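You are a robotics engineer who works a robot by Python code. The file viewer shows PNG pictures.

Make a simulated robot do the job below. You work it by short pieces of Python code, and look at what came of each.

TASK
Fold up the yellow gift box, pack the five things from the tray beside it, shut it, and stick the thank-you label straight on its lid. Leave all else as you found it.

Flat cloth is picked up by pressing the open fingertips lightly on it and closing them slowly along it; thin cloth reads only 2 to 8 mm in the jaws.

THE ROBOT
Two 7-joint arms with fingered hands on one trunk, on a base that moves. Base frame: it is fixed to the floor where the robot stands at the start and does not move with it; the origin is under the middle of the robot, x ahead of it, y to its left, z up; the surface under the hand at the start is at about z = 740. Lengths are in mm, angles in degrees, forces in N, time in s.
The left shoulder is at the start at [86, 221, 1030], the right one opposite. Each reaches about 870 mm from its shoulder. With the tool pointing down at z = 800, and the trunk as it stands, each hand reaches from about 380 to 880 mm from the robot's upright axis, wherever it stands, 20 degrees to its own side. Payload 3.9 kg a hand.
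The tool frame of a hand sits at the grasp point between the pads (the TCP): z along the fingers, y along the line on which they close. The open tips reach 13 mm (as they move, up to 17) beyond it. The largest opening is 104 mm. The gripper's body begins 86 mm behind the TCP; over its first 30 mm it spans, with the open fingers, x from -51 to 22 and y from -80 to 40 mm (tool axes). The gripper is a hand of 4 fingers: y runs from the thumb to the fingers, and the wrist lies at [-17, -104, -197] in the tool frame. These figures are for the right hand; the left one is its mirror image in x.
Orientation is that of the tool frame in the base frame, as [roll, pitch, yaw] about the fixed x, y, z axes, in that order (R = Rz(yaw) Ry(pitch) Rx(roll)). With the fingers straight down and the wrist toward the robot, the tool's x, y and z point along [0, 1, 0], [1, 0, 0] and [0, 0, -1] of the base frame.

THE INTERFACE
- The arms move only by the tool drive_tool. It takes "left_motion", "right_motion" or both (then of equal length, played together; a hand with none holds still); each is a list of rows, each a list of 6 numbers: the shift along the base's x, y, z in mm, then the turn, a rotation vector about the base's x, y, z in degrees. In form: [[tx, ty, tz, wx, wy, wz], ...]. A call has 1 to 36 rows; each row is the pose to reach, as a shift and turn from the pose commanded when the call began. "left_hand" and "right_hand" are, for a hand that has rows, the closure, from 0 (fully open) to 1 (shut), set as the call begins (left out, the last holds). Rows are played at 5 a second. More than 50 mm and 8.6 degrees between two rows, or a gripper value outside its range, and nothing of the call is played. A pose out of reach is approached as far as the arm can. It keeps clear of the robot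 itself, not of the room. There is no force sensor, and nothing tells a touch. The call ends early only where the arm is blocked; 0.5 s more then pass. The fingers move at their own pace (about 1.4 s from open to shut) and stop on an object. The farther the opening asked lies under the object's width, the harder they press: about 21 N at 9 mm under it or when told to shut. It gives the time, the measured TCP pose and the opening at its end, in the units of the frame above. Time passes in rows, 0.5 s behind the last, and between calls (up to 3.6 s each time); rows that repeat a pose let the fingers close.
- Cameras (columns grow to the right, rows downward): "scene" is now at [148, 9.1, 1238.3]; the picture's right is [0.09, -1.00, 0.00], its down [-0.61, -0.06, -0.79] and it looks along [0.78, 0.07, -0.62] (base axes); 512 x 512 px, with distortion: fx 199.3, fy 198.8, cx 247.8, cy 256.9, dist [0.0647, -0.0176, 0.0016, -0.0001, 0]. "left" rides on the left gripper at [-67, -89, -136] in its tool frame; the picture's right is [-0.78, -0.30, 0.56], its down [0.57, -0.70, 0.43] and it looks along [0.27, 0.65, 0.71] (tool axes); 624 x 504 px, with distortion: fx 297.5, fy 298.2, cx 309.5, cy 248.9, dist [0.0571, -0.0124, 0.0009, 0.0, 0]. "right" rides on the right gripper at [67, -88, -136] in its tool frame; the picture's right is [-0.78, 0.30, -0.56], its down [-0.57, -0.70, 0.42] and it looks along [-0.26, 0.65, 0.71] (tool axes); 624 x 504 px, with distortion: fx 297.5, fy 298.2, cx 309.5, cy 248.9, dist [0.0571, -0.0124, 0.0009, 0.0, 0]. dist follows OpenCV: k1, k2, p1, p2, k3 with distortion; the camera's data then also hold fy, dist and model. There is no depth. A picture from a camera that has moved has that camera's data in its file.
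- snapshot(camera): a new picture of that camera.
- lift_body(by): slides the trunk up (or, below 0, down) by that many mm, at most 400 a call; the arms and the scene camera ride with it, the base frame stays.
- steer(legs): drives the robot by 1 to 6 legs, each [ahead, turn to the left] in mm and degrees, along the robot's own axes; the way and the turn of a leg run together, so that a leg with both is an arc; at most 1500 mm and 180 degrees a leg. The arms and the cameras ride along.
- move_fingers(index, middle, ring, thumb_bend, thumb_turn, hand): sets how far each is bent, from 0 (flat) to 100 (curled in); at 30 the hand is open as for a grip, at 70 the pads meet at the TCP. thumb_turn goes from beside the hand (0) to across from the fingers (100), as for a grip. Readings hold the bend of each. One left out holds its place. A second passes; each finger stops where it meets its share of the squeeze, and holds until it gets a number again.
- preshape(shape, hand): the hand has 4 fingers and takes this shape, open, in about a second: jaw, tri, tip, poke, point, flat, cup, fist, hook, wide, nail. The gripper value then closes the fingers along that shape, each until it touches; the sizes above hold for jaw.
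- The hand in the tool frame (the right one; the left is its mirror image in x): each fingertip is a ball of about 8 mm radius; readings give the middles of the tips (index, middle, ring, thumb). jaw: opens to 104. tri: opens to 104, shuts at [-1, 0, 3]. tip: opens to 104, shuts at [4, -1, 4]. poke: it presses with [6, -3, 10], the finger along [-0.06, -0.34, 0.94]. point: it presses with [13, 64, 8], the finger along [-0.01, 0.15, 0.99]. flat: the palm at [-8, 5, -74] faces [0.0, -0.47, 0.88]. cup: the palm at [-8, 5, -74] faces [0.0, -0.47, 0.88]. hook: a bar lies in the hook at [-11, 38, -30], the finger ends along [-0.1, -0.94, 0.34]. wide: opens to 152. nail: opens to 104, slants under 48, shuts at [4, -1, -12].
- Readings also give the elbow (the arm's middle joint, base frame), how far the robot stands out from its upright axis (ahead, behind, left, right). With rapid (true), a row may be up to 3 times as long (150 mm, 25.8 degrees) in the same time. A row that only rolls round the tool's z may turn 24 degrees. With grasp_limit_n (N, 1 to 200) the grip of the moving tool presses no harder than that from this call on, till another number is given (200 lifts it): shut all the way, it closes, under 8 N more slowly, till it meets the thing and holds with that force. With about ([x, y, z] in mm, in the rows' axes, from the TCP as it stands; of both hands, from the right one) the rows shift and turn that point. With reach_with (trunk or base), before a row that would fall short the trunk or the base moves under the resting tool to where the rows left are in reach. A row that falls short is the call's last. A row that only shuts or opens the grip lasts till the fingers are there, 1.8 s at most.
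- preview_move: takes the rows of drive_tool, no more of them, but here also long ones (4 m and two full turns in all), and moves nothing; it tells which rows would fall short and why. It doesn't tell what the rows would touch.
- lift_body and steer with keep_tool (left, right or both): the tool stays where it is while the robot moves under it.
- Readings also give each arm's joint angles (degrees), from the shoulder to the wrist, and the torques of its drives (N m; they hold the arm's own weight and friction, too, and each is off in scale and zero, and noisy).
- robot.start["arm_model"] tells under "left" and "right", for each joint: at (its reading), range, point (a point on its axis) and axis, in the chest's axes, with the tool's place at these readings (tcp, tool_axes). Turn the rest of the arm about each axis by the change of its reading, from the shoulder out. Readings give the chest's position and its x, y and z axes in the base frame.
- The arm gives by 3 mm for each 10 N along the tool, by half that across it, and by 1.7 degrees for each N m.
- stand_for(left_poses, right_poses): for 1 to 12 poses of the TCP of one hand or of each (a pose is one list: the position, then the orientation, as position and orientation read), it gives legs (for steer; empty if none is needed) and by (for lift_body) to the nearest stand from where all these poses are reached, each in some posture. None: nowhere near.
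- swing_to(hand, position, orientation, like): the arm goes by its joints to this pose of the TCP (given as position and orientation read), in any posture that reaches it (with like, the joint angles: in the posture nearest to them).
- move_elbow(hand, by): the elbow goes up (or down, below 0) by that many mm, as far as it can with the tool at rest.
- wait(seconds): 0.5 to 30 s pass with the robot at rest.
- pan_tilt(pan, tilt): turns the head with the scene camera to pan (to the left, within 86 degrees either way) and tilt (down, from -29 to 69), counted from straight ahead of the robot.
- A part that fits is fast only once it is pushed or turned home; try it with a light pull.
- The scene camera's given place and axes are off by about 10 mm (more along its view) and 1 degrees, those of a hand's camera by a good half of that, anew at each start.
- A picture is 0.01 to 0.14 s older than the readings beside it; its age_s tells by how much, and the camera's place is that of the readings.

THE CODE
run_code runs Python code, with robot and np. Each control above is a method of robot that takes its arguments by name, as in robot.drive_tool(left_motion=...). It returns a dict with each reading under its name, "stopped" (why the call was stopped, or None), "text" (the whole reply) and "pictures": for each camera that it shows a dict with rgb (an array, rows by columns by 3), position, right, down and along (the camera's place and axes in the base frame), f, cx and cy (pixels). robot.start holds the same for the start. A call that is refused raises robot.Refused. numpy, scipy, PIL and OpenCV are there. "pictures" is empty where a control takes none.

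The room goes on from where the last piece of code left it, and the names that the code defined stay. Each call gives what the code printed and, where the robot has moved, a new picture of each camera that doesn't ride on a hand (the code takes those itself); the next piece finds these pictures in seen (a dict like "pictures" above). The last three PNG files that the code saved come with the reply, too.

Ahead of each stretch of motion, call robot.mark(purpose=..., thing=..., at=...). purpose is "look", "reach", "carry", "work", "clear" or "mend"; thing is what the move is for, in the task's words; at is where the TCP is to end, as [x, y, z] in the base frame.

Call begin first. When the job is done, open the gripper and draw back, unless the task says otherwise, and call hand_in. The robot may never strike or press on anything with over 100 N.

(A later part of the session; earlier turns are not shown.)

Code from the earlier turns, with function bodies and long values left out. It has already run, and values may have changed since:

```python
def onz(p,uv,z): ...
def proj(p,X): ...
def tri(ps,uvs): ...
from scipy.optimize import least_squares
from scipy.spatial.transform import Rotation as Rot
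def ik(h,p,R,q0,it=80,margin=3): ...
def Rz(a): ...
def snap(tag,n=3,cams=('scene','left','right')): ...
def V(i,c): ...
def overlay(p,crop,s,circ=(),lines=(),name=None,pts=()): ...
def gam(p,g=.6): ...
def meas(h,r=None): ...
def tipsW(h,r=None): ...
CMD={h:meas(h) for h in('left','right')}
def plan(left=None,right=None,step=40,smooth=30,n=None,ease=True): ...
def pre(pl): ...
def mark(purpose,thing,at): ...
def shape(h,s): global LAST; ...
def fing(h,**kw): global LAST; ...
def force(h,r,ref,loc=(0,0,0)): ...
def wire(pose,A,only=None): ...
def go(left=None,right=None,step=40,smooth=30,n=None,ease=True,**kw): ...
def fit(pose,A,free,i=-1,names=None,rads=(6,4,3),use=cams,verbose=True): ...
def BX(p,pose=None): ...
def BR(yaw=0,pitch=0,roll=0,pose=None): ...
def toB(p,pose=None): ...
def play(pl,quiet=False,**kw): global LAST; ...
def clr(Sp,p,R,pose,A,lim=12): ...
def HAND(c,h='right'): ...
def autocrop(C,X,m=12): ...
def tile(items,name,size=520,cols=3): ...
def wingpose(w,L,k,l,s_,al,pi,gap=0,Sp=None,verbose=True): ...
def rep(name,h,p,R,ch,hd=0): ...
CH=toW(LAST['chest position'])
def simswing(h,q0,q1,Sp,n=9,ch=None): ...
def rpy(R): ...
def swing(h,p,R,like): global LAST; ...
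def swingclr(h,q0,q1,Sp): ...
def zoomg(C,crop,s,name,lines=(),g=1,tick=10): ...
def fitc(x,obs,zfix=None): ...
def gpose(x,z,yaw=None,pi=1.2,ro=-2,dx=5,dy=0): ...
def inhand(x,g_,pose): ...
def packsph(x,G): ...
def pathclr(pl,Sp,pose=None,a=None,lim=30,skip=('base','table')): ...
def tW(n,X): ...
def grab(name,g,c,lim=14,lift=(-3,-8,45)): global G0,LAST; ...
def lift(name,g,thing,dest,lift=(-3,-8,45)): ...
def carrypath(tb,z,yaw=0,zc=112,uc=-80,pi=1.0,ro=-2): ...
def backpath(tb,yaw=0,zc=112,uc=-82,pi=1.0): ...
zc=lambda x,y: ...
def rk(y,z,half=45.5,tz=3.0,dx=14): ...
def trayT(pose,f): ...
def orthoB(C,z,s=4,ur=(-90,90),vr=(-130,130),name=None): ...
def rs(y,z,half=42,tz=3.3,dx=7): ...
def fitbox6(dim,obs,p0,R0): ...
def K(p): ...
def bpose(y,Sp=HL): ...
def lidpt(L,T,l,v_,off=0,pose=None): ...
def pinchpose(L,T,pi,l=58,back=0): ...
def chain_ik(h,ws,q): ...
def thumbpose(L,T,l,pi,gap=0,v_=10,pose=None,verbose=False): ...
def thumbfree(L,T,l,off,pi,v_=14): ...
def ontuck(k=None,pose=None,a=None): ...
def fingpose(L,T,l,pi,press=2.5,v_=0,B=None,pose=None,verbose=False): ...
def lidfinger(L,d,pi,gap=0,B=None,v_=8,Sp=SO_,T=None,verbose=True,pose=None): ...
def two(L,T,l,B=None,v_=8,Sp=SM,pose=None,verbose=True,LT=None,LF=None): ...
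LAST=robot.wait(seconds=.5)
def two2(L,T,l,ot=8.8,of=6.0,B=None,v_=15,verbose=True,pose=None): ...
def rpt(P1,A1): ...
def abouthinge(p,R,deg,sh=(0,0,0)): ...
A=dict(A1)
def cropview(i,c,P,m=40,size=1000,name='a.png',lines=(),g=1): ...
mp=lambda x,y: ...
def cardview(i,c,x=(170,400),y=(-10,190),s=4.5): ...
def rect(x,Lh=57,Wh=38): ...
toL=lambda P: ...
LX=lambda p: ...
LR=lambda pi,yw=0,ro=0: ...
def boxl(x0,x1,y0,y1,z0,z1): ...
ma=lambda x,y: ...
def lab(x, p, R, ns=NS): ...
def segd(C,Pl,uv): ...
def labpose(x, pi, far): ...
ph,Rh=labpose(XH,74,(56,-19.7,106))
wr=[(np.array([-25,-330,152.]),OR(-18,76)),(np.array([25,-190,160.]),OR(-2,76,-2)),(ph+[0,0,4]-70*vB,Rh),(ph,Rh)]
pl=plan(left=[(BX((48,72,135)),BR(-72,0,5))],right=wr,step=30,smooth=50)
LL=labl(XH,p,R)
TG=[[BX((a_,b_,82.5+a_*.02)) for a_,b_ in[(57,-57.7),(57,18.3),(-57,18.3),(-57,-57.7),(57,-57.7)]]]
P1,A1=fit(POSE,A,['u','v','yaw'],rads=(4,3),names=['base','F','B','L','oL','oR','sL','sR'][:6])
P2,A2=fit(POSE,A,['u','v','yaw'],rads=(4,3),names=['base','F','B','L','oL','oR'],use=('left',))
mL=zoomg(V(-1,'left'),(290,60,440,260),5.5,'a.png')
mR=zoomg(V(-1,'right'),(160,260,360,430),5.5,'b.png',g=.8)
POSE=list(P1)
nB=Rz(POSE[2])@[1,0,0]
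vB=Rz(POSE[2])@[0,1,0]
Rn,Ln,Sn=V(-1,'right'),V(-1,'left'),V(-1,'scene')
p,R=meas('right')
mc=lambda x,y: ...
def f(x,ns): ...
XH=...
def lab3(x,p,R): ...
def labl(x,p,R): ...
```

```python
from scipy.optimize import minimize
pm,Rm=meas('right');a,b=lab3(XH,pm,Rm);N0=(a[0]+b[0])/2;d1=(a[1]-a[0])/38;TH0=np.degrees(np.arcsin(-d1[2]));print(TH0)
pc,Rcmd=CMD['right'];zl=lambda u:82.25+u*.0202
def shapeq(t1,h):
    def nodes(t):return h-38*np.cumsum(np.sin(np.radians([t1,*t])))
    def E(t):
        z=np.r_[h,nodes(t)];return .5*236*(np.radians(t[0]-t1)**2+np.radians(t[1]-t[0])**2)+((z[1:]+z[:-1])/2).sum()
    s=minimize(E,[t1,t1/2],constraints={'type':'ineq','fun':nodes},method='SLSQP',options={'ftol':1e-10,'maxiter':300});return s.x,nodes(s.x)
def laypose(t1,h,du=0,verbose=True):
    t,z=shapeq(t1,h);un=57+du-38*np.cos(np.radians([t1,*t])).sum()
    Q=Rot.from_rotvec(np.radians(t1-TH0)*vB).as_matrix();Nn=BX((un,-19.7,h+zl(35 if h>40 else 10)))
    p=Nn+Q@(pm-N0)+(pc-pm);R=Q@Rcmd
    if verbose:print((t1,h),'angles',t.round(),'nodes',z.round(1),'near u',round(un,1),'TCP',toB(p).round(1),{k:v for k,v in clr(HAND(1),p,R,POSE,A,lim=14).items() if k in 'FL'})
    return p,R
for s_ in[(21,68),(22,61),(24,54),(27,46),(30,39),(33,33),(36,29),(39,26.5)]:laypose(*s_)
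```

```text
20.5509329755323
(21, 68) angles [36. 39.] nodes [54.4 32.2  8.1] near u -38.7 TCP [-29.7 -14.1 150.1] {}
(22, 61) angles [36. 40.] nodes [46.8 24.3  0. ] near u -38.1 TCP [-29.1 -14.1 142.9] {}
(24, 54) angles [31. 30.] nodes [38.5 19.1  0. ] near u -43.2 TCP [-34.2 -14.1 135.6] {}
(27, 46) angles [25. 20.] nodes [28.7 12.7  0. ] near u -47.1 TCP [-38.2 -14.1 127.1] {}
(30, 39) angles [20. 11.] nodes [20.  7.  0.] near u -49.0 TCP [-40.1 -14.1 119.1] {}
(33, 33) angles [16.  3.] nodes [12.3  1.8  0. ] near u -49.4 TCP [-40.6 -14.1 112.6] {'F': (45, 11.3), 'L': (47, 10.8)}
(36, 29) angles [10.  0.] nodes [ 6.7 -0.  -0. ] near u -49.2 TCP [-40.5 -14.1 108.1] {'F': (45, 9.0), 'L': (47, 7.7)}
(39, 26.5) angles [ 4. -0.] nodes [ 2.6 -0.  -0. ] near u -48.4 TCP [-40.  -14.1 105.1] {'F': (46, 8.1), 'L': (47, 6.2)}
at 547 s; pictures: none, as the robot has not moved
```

```python
wp=[laypose(*s_,verbose=False) for s_ in[(21,68),(22,61),(24,54),(27,46),(30,39),(33,33)]]
mark('carry','the thank-you label',wp[-1][0])
go(right=wp,step=9,smooth=4)
snap('lab_touch')
TG=[[BX((a_,b_,zl(a_))) for a_,b_ in[(57,-57.7),(57,18.3),(-57,18.3),(-57,-57.7),(57,-57.7)]]]
overlay(gam(V(-1,'right'),.8),(0,0,624,504),1.8,lines=TG,name='a.png');mL=zoomg(V(-1,'left'),(290,80,520,290),4.8,'b.png',lines=TG);zoomg(V(-1,'scene'),(170,220,300,350),8,'c.png',lines=TG)
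```

```text
t=549.8 stop=None
 left: p=[ 89.3 164.  134.7] err=[-1.3 -1.2 -0.3] [ 0.2  0.1 -0.1] w=3.7 bend=[69.0, 68.0, 68.0, 69.0, 100.0] elbow=[-245.  395.  169.]
    tips=[[88.4, 151.3, 129.4], [105.0, 162.6, 131.9], [120.4, 171.9, 136.9], [83.2, 173.6, 131.6]]
    q=[19.0, 35.6, -14.6, 122.6, 53.9, -86.2, -16.2] tq=[15.43, 3.86, 5.47, 6.83, -0.45, 0.79, 0.34]
 right: p=[ 24.7  58.2 112.6] err=[-0.4 -1.1  0. ] [-0.   0.2  0.1] w=0.3 bend=[71.0, 71.0, 100.0, 69.0, 100.0] elbow=[-256. -343.  153.]
    tips=[[28.7, 67.0, 114.8], [32.2, 48.5, 114.1], [-27.0, 18.2, 142.2], [23.1, 57.7, 105.0]]
    q=[21.5, 34.9, -77.0, 108.1, -76.3, -66.3, 101.2] tq=[6.99, -0.75, 5.69, 6.71, -0.64, -0.24, 0.08]
at 550 s; pictures: scene, a.png, b.png, c.png
```

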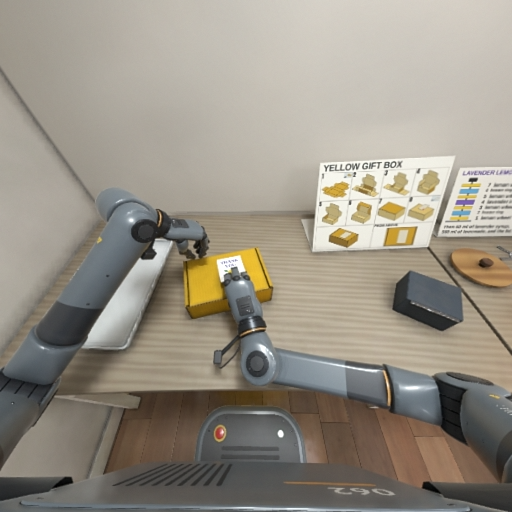

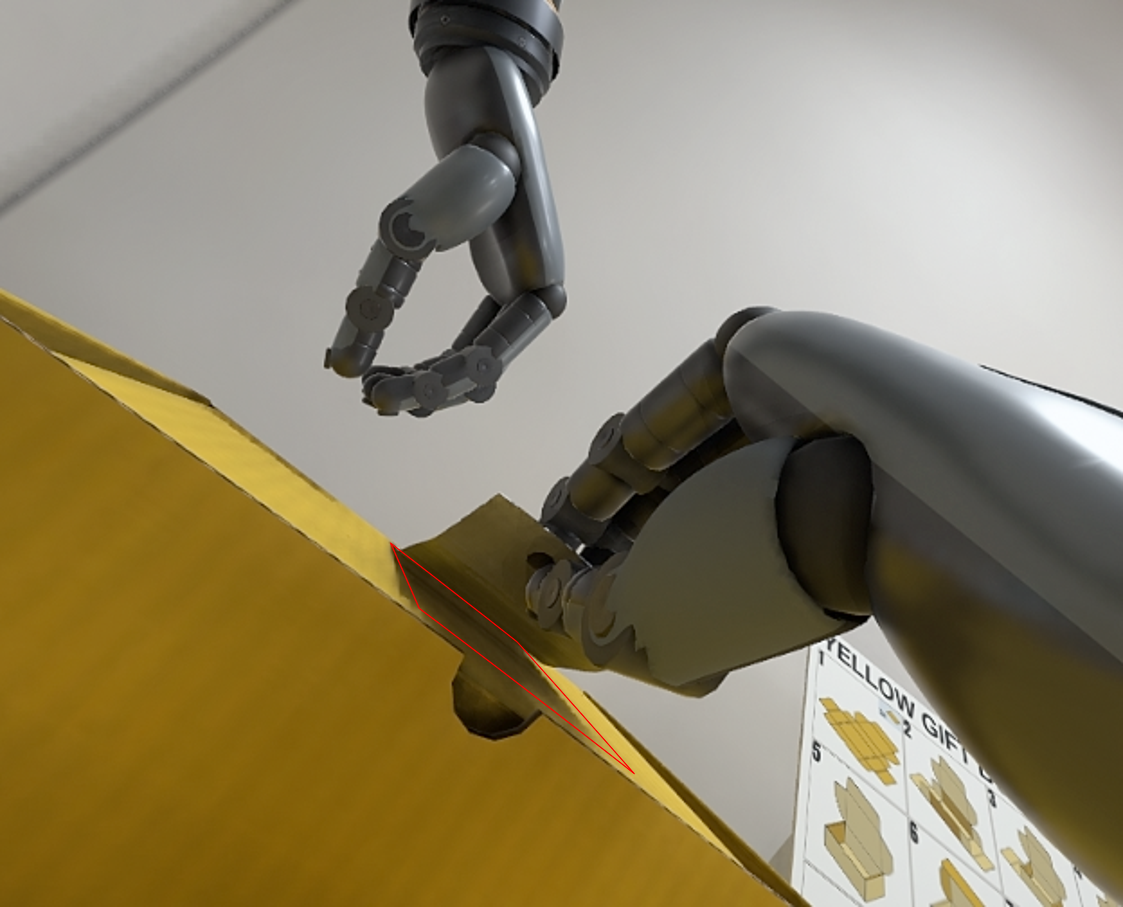

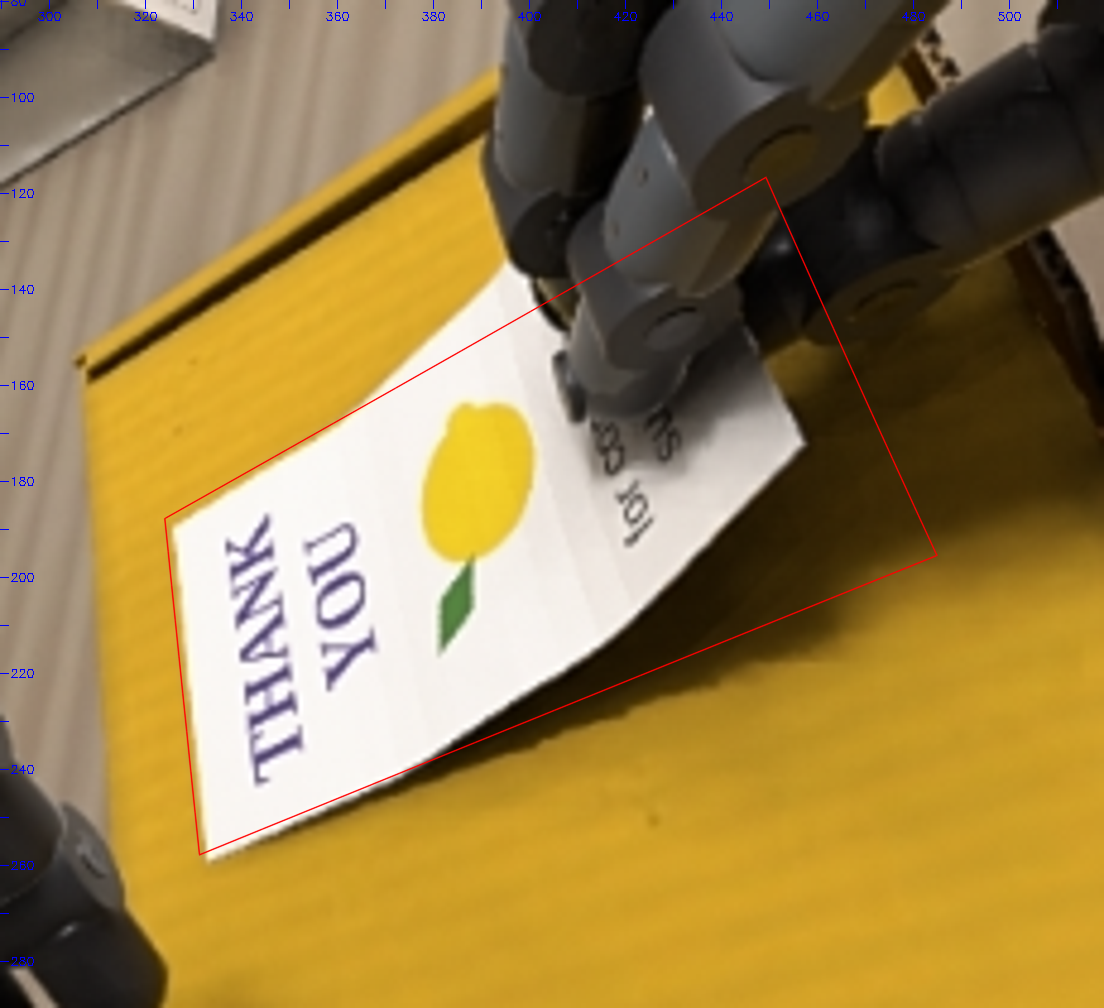

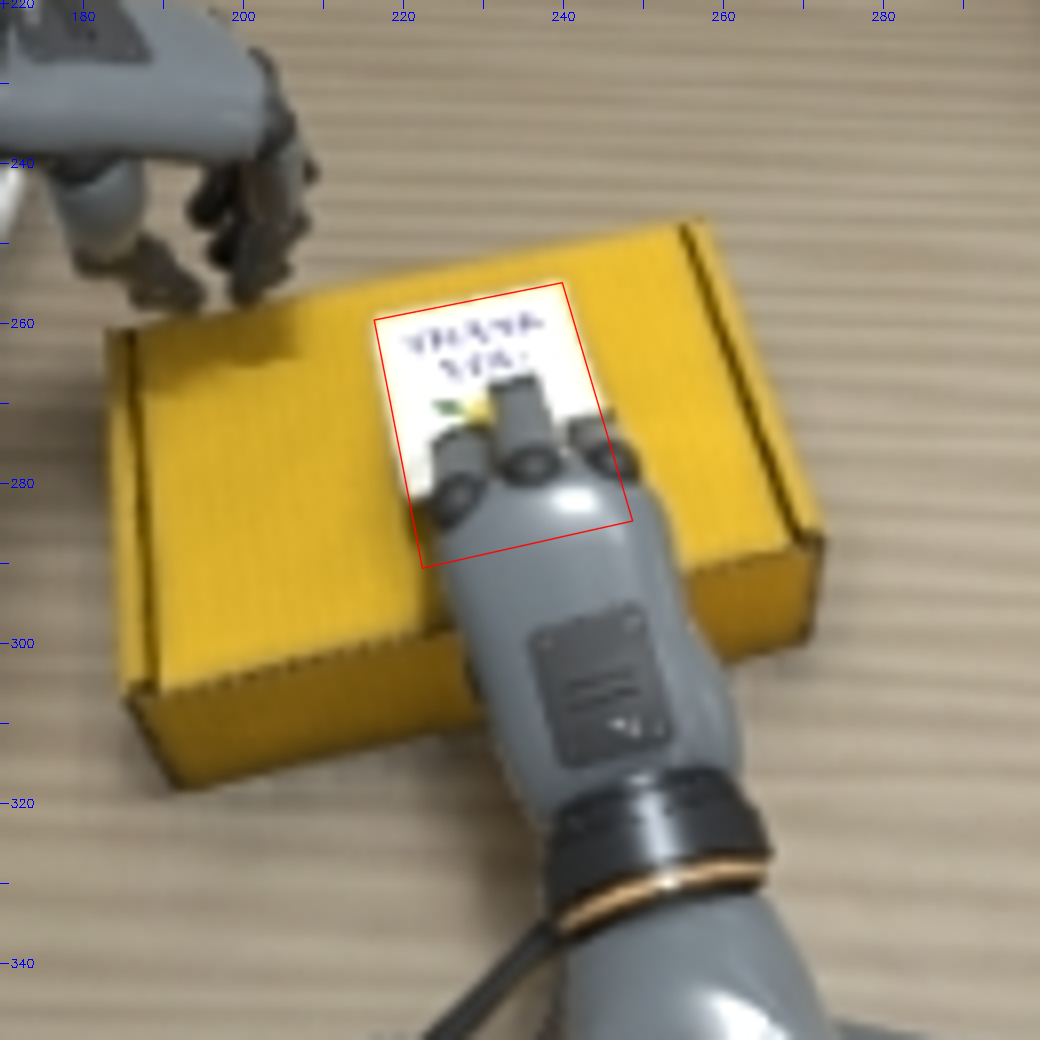

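```python
pl_,Rl_=meas('left');LOCL=(tipsW('left')-pl_)@Rl_;print(LOCL.round(1))
def hh(SL,pL_,RL_,SR_,pR_,RR_):
    SL=np.r_[SL,[[-67,-89,-136,28]]];SR_=np.r_[SR_,[[67,-88,-136,28]]]
    XL_=SL[:,:3]@RL_.T+pL_;XR=SR_[:,:3]@RR_.T+pR_;d=np.linalg.norm(XL_[:,None]-XR[None],axis=2)-SL[:,3][:,None]-SR_[:,3][None];k=np.unravel_index(d.argmin(),d.shape);return round(float(d.min())),k
pr,Rr=laypose(37.5,27.8,du=.7)
for pi,ro in[(0,0),(0,-2),(3,0),(-3,0),(4,-2)]:
    R=BR(-72,pi,ro);T=LOCL@R.T;c=T[[0,1,3]].mean(0);p=BX((39,-20,91))-c
    print(pi,ro,toB(T+p).round(1).tolist(),hh(HAND(.97,'left'),p,R,HAND(1),pr,Rr))
```

```text
[[ -7.9  10.4   4.6]
 [ 12.3   9.5   3.9]
 [ 30.7   9.7   0.5]
 [ -0.4 -11.3   3.1]]
(37.5, 27.8) angles [ 7. -0.] nodes [4.7 0.  0. ] near u -48.2 TCP [-39.6 -14.1 106.6] {'F': (45, 8.7), 'L': (47, 7.0)}
0 0 [[32.5, -30.0, 90.3], [51.5, -22.9, 91.0], [69.0, -17.4, 94.4], [33.0, -7.1, 91.8]] (40, (np.int64(43), np.int64(8)))
0 -2 [[32.5, -30.0, 90.6], [51.5, -22.9, 90.6], [69.1, -17.4, 93.3], [33.0, -7.1, 91.8]] (42, (np.int64(43), np.int64(8)))
3 0 [[32.6, -30.0, 90.7], [51.5, -22.9, 91.3], [69.0, -17.2, 94.7], [33.0, -7.0, 91.0]] (40, (np.int64(43), np.int64(8)))
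-3 0 [[32.5, -30.0, 89.9], [51.5, -22.9, 90.6], [69.1, -17.6, 94.0], [33.0, -7.1, 92.5]] (41, (np.int64(43), np.int64(8)))
4 -2 [[32.5, -30.0, 91.1], [51.5, -22.9, 91.0], [69.1, -17.2, 93.8], [33.0, -7.0, 90.8]] (42, (np.int64(43), np.int64(8)))
at 550 s; pictures: none, as the robot has not moved
```

```python
RP=BR(-72,3,0);cP=(LOCL@RP.T)[[0,1,3]].mean(0);lp=lambda u,v,h:(BX((u,v,zl(u)+8+h))-cP,RP)
wl=[lp(38,5,24),lp(37,-20,12),lp(37,-20,2)]
mark('work','the thank-you label',lp(37,-20,-5)[0])
go(left=wl,right=[laypose(35.5,30,du=.4,verbose=False),(pr,Rr)],step=18,smooth=12,quiet=True);REF=LAST
go(left=[lp(37,-20,-6)],n=3,ease=False)
print(force('left',LAST,REF),toB(tipsW('left')).round(1))
snap('lab_press1')
overlay(gam(V(-1,'right'),.8),(0,0,624,504),1.8,lines=TG,name='a.png');overlay(V(-1,'left'),(0,0,624,504),1.8,name='b.png',lines=TG);zoomg(V(-1,'scene'),(170,220,300,350),8,'c.png',lines=TG)
```

```text
t=552.8 stop=None
 left: p=[99.7 74.9 96.7] err=[0.6 0.6 8. ] [ 0.1 -0.4  0.3] w=4.1 bend=[69.0, 68.0, 68.0, 69.0, 100.0] elbow=[-228.  352.  153.]
    tips=[[98.7, 61.7, 92.6], [115.3, 73.3, 93.4], [130.8, 83.1, 97.0], [94.7, 84.6, 92.9]]
    q=[22.4, 27.4, -25.5, 115.2, 47.0, -78.7, -10.9] tq=[10.26, 2.65, 0.73, 3.86, 0.01, -0.25, 0.25]
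 right: p=[ 26.   59.2 107.9] err=[-0.1 -0.3  1.3] [ 0.1 -0.3 -0. ] w=0.3 bend=[71.0, 71.0, 100.0, 69.0, 100.0] elbow=[-262. -341.  153.]
    tips=[[30.1, 68.1, 109.7], [32.5, 50.1, 110.0], [-23.7, 19.9, 141.6], [23.9, 58.6, 100.4]]
    q=[20.8, 34.8, -76.1, 109.8, -71.4, -65.0, 97.3] tq=[7.17, -0.7, 4.69, 7.34, -0.98, -0.01, 0.07]
[-0.5  1.8 12.7] [[ 31.4 -29.6  92.6]
 [ 50.3 -22.4  93.4]
 [ 67.7 -16.7  97. ]
 [ 33.1  -6.4  92.9]]
at 553 s; pictures: scene, a.png, b.png, c.png
```

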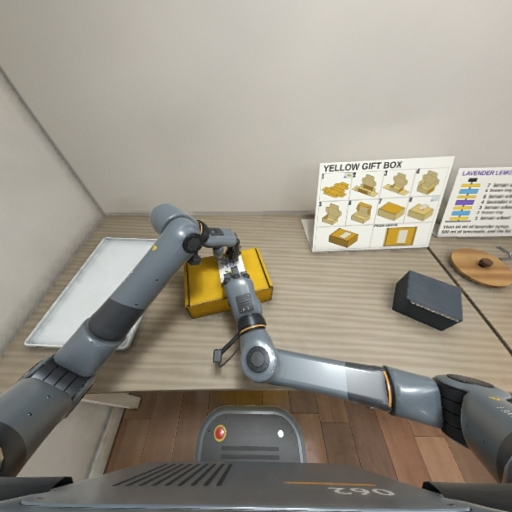

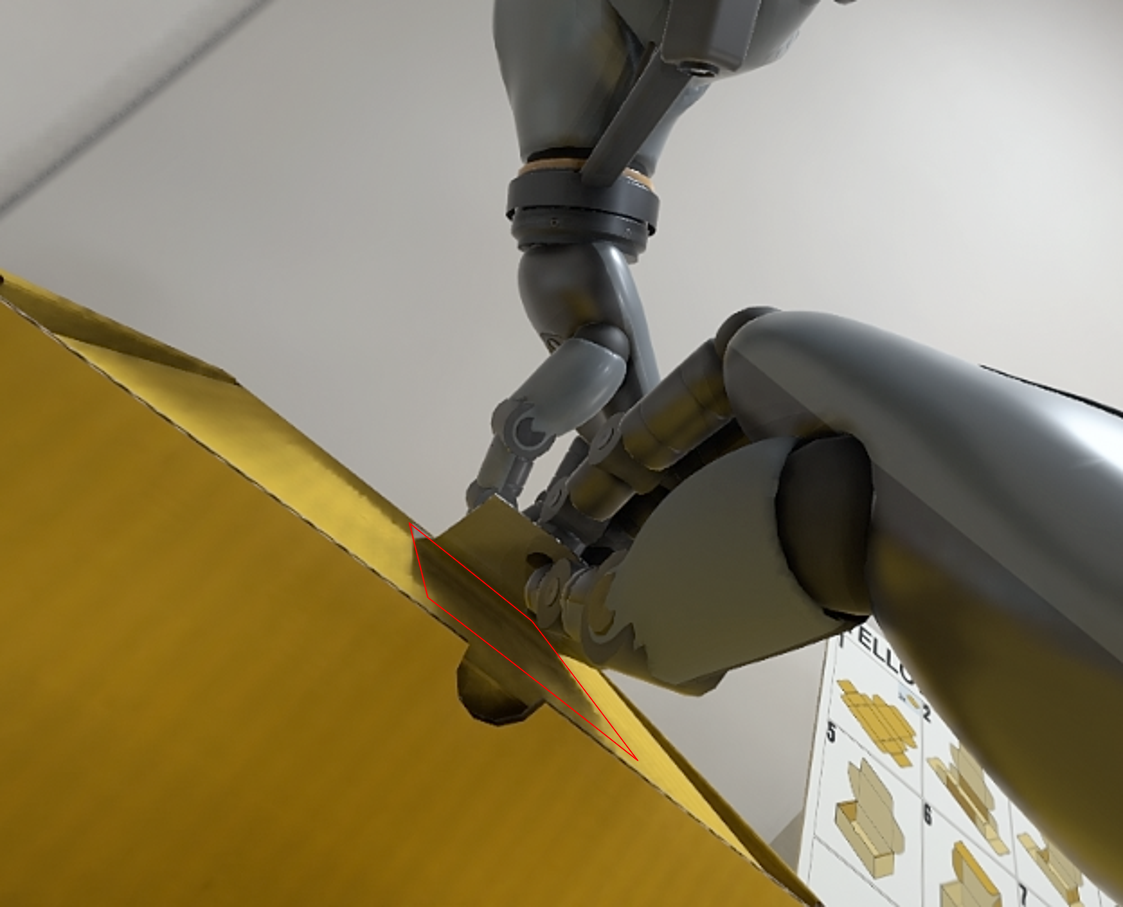

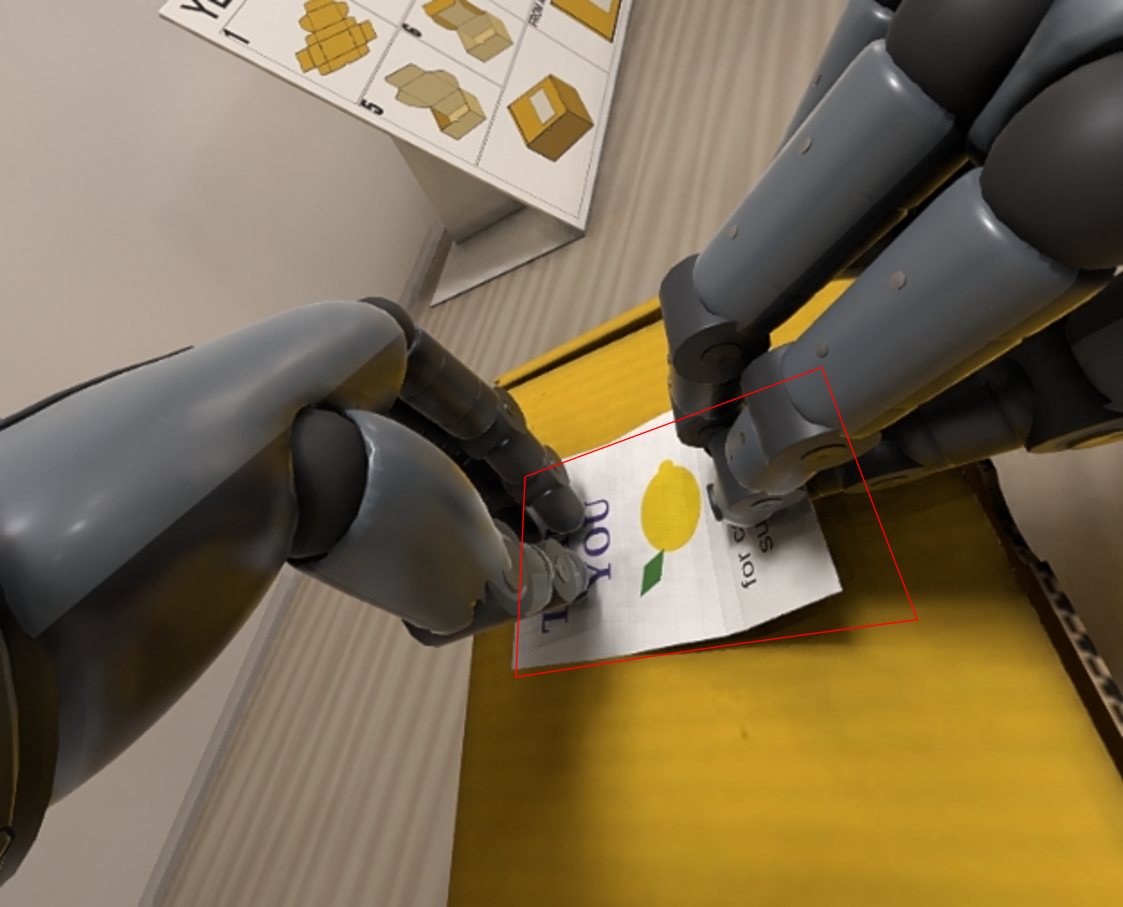

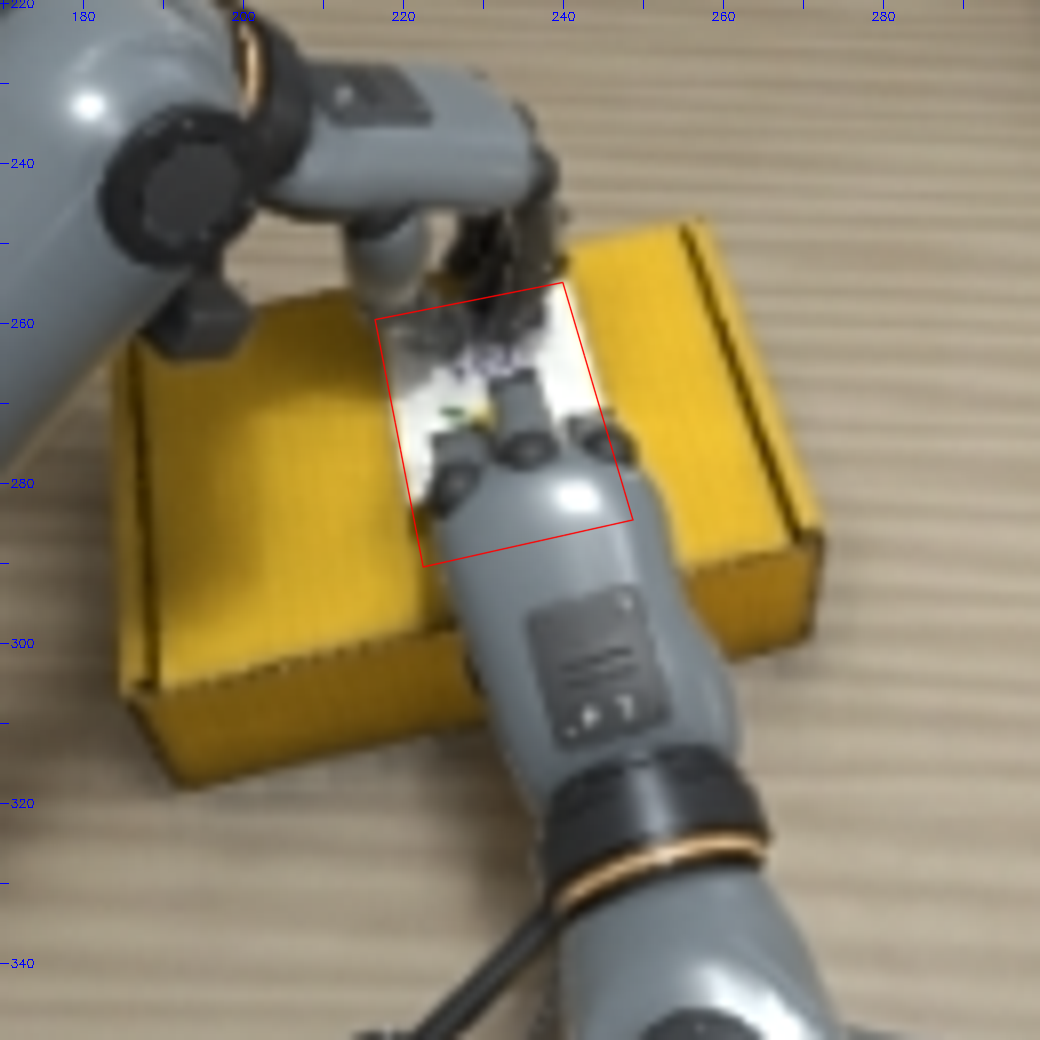

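```python
p0,R0=CMD['right'];tg=p0-42*nB+[0,0,16]
mark('clear','the thank-you label',tg)
fing('right',index=50,middle=50)
go(right=[(p0-22*nB+[0,0,5],R0),(tg,Rot.from_rotvec(np.radians(6)*vB).as_matrix()@R0)],step=10,smooth=8)
snap('lab_rel')
overlay(gam(V(-1,'right'),.8),(0,0,624,504),1.8,lines=TG,name='a.png');overlay(V(-1,'left'),(0,0,624,504),1.8,name='b.png',lines=TG);zoomg(V(-1,'scene'),(170,220,300,350),8,'c.png',lines=TG)
```

```text
t=556.7 stop=None
 left: p=[98.4 74.1 94.6] err=[-0.6 -0.2  5.9] [ 0.  -0.4  0.2] w=5.5 bend=[69.0, 68.0, 68.0, 68.0, 100.0] elbow=[-226.  349.  154.]
    tips=[[97.5, 60.9, 90.6], [114.0, 72.5, 91.3], [129.6, 82.3, 94.9], [92.8, 82.5, 90.6]]
    q=[22.4, 27.4, -25.5, 115.1, 47.0, -78.6, -11.0] tq=[9.99, 2.44, 1.37, 4.25, -0.24, -0.3, 0.25]
 right: p=[-14.7  48.1 121.2] err=[ 0.  -1.2 -1.4] [-0.   0.1  0.2] w=27.2 bend=[50.0, 50.0, 100.0, 71.0, 100.0] elbow=[-282. -358.  152.]
    tips=[[4.6, 65.4, 142.8], [11.1, 46.0, 146.2], [-60.2, 9.6, 161.2], [-17.5, 46.5, 113.0]]
    q=[17.1, 37.7, -77.4, 121.1, -65.1, -67.8, 87.1] tq=[6.47, -1.11, 4.49, 7.52, -1.11, -0.12, 0.1]
at 557 s; pictures: scene, a.png, b.png, c.png
```

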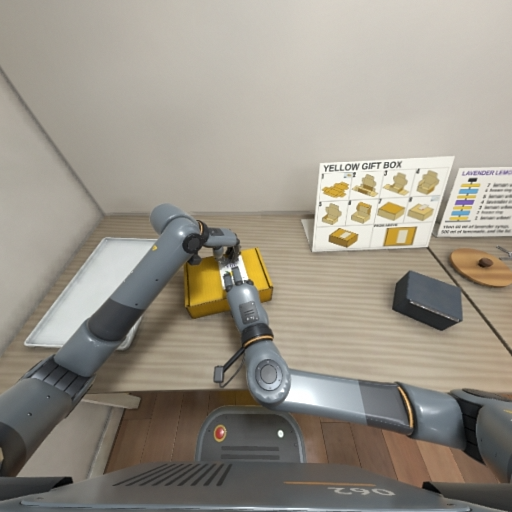

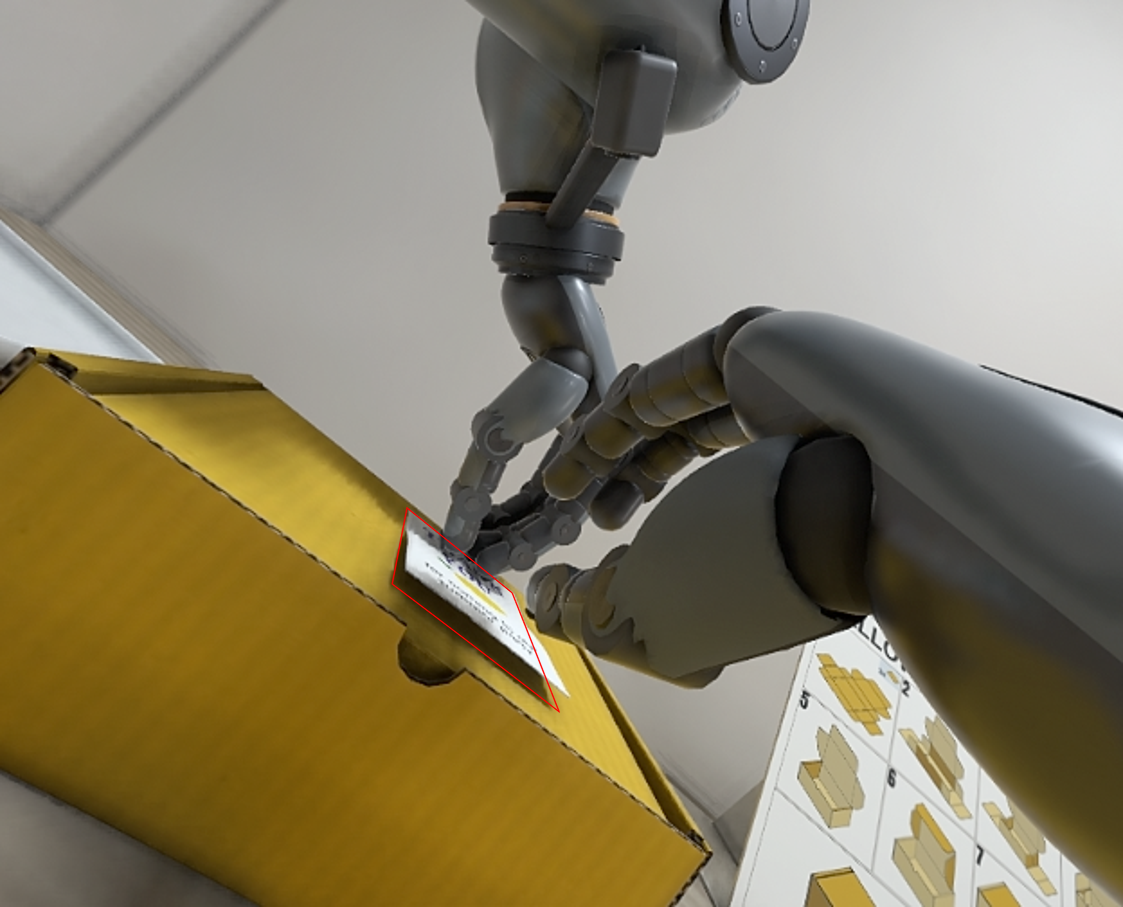

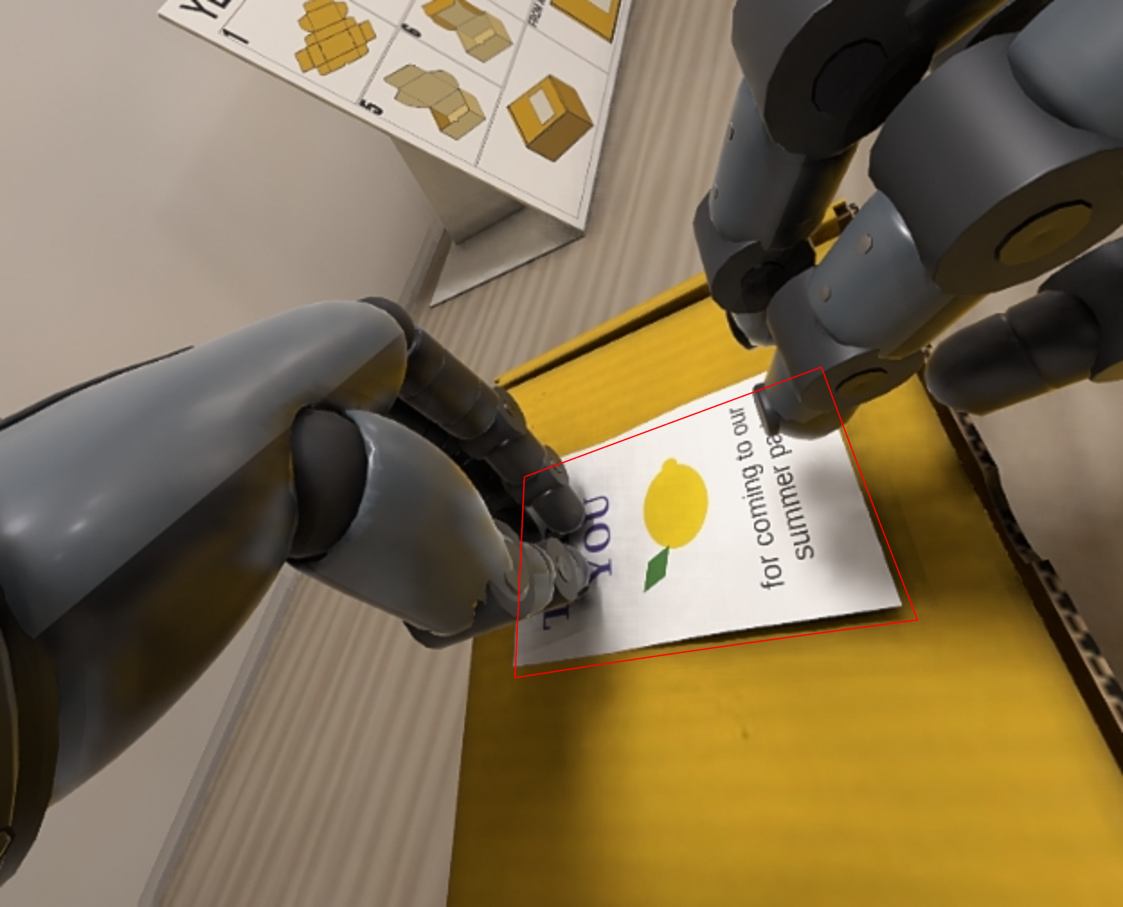

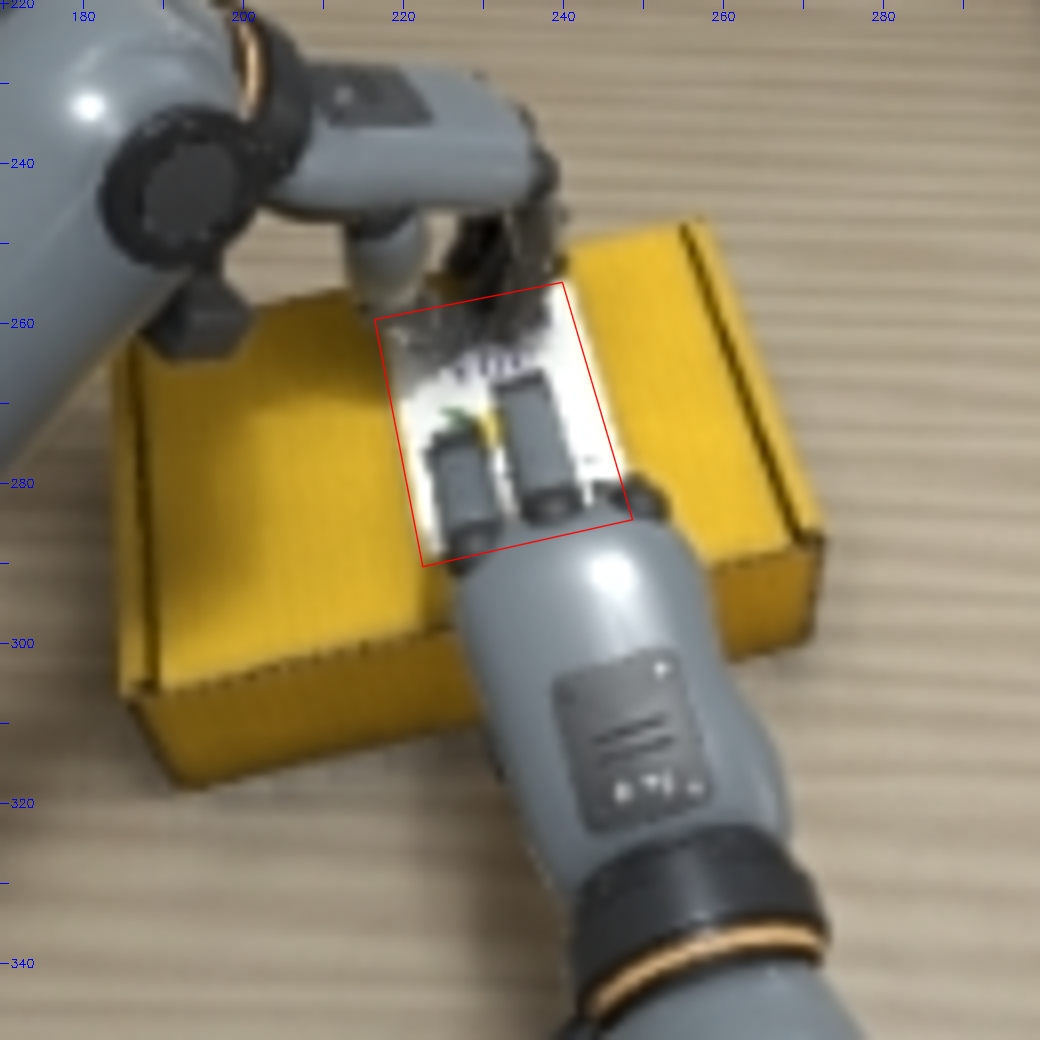

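```python
Ln,Rn=V(-1,'left'),V(-1,'right');m18=lambda x,y:np.array([(x+.5)/1.8-.5,(y+.5)/1.8-.5])
P2,_=fit(POSE,A,['u','v','yaw'],rads=(4,3),names=['base','F','B','L','oL','oR'],use=('left',))
print(toB(tri([Ln,Rn],[m18(901,606),m18(406,568)])[0],P2).round(1),toB(onz(Ln,[m18(514,666)],83.5)[0],P2).round(1),toB(onz(Ln,[m18(640,652)],83)[0],P2).round(1))
SJ=HAND(0.1);LFj=SJ[[12,25,38],:3]
def wipe(u,h,pi=16,ro=-3.5,v=-20.5):
    R=BR(0,pi,ro);T=LFj@R.T;return BX((u,v,zl(u)+8+h))-T.mean(0),R
for ro in(-4,0,4):print(ro,toB(LFj@wipe(0,0,16,ro)[1].T+wipe(0,0,16,ro)[0]).round(1).tolist())
pL_,RL_=CMD['left']
for u,pi in[(2,16),(2,25),(-3,25),(2,32),(-50,25)]:
    p,R=wipe(u,0,pi,4);print(u,pi,hh(HAND(.97,'left'),pL_,RL_,SJ,p,R),clr(SJ,p,R,POSE,A,lim=25),ik('right',p-CH,R,LAST['right_joint angles'])[0].round())
```

```text
{'u': 61.2, 'v': 81.9, 'yaw': 12.9} {'left': 48} med 0.2
[-55.6  17.2  87.3] [57.1 16.9 83.5] [10.8 18.  83. ]
-4 [[0.1, 2.2, 87.9], [0.7, -20.3, 88.7], [-0.8, -43.4, 94.2]]
0 [[-0.4, 2.3, 89.4], [0.7, -20.2, 88.8], [-0.4, -43.7, 92.6]]
4 [[-0.8, 2.3, 90.9], [0.7, -20.1, 88.8], [0.1, -43.8, 91.0]]
2 16 (5, (np.int64(45), np.int64(8))) {'F': (47, 9.1), 'L': (25, -1.5), 'T': (48, 15.2)} [ 22.  30. -65. 125. -14. -76.  67.]
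2 25 (8, (np.int64(45), np.int64(8))) {'F': (47, 7.1), 'L': (25, -1.3), 'T': (51, 11.2)} [ 20.  33. -69. 122. -28. -68.  75.]
-3 25 (13, (np.int64(45), np.int64(8))) {'F': (47, 12.1), 'L': (25, -1.3), 'T': (51, 16.2)} [ 19.  33. -69. 122. -28. -68.  75.]
2 32 (10, (np.int64(47), np.int64(11))) {'F': (51, 1.4), 'L': (25, -1.2), 'T': (51, 4.8)} [ 19.  35. -72. 118. -39. -63.  83.]
-50 25 (58, (np.int64(44), np.int64(8))) {'L': (25, -1.4), 'T': (12, 19.8)} [ 14.  36. -73. 128. -35. -70.  76.]
at 557 s; pictures: none, as the robot has not moved
```

```python
SJ=HAND(0.0);LFj=SJ[[12,25,38],:3]
w0=[wipe(-22,38,34,3),wipe(-4,14,20,5),wipe(-3,2,19,5)]
pl=plan(right=w0,step=22,smooth=12);print(pre(pl)[:40],pathclr(pl['right'],SJ),[hh(HAND(.97,'left'),pL_,RL_,SJ,p,R)[0] for p,R in pl['right']])
mark('reach','the thank-you label',w0[-1][0])
shape('right','jaw')
play(pl,quiet=True);REF=LAST
mark('work','the thank-you label',wipe(-48,-7,19,5)[0])
play({'right':[wipe(-3,h,19,5) for h in(-2,-5,-7,-7.5)]},quiet=True);print(force('right',LAST,REF,loc=(-11,60,4)),toB(tipsW('right')).round(1).tolist())
go(right=[wipe(-49,-7.5,19,5)],step=6)
print(force('right',LAST,REF,loc=(-11,60,4)),toB(tipsW('right')).round(1).tolist())
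snap('lab_wiped')
overlay(gam(V(-1,'right'),.8),(0,0,624,504),1.8,lines=TG,name='a.png');overlay(V(-1,'left'),(0,0,624,504),1.8,name='b.png',lines=TG);zoomg(V(-1,'scene'),(170,220,300,350),8,'c.png',lines=TG)
```

```text
every row is in reach
right fingertips a {'F': (20.7, 46, 10), 'L': (0.6, 25, 10), 'T': (26.7, 47, 10)} [20, 22, 25, 28, 27, 24, 21, 18, 14, 11, 11]
[-0.6  0.2  7.9] [[-6.3, 1.7, 89.5], [-1.4, -20.5, 88.9], [-4.2, -45.6, 89.1], [-117.8, -10.0, 49.8]]
t=565.5 stop=None
 left: p=[98.  74.2 95.6] err=[-1.1 -0.1  6.9] [ 0.  -0.4  0.2] w=5.6 bend=[69.0, 68.0, 68.0, 67.0, 100.0] elbow=[-226.  351.  151.]
    tips=[[97.0, 61.0, 91.6], [113.6, 72.6, 92.3], [129.1, 82.4, 95.9], [91.9, 83.1, 92.6]]
    q=[22.4, 27.3, -25.5, 115.1, 47.0, -78.5, -11.0] tq=[9.54, 2.9, 1.51, 4.03, -0.33, -0.52, 0.19]
 right: p=[-38.1  48.   71.4] err=[1.9 0.2 6. ] [ 0.3 -1.2  0. ] w=96.0 bend=[31.0, 30.0, 30.0, 35.0, 97.0] elbow=[-283. -349.  145.]
    tips=[[11.5, 73.0, 89.2], [19.4, 51.1, 86.8], [25.7, 28.0, 89.8], [-93.7, 34.4, 49.5]]
    q=[15.7, 35.7, -72.2, 130.2, -26.8, -73.0, 73.3] tq=[2.74, 2.06, 1.47, 4.34, 0.69, -0.55, 0.06]
[6.  2.3 7.5] [[-50.5, 2.5, 89.2], [-48.1, -20.7, 86.8], [-47.7, -44.6, 89.8], [-161.9, -9.4, 49.5]]
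at 571 s; pictures: scene, a.png, b.png, c.png
```

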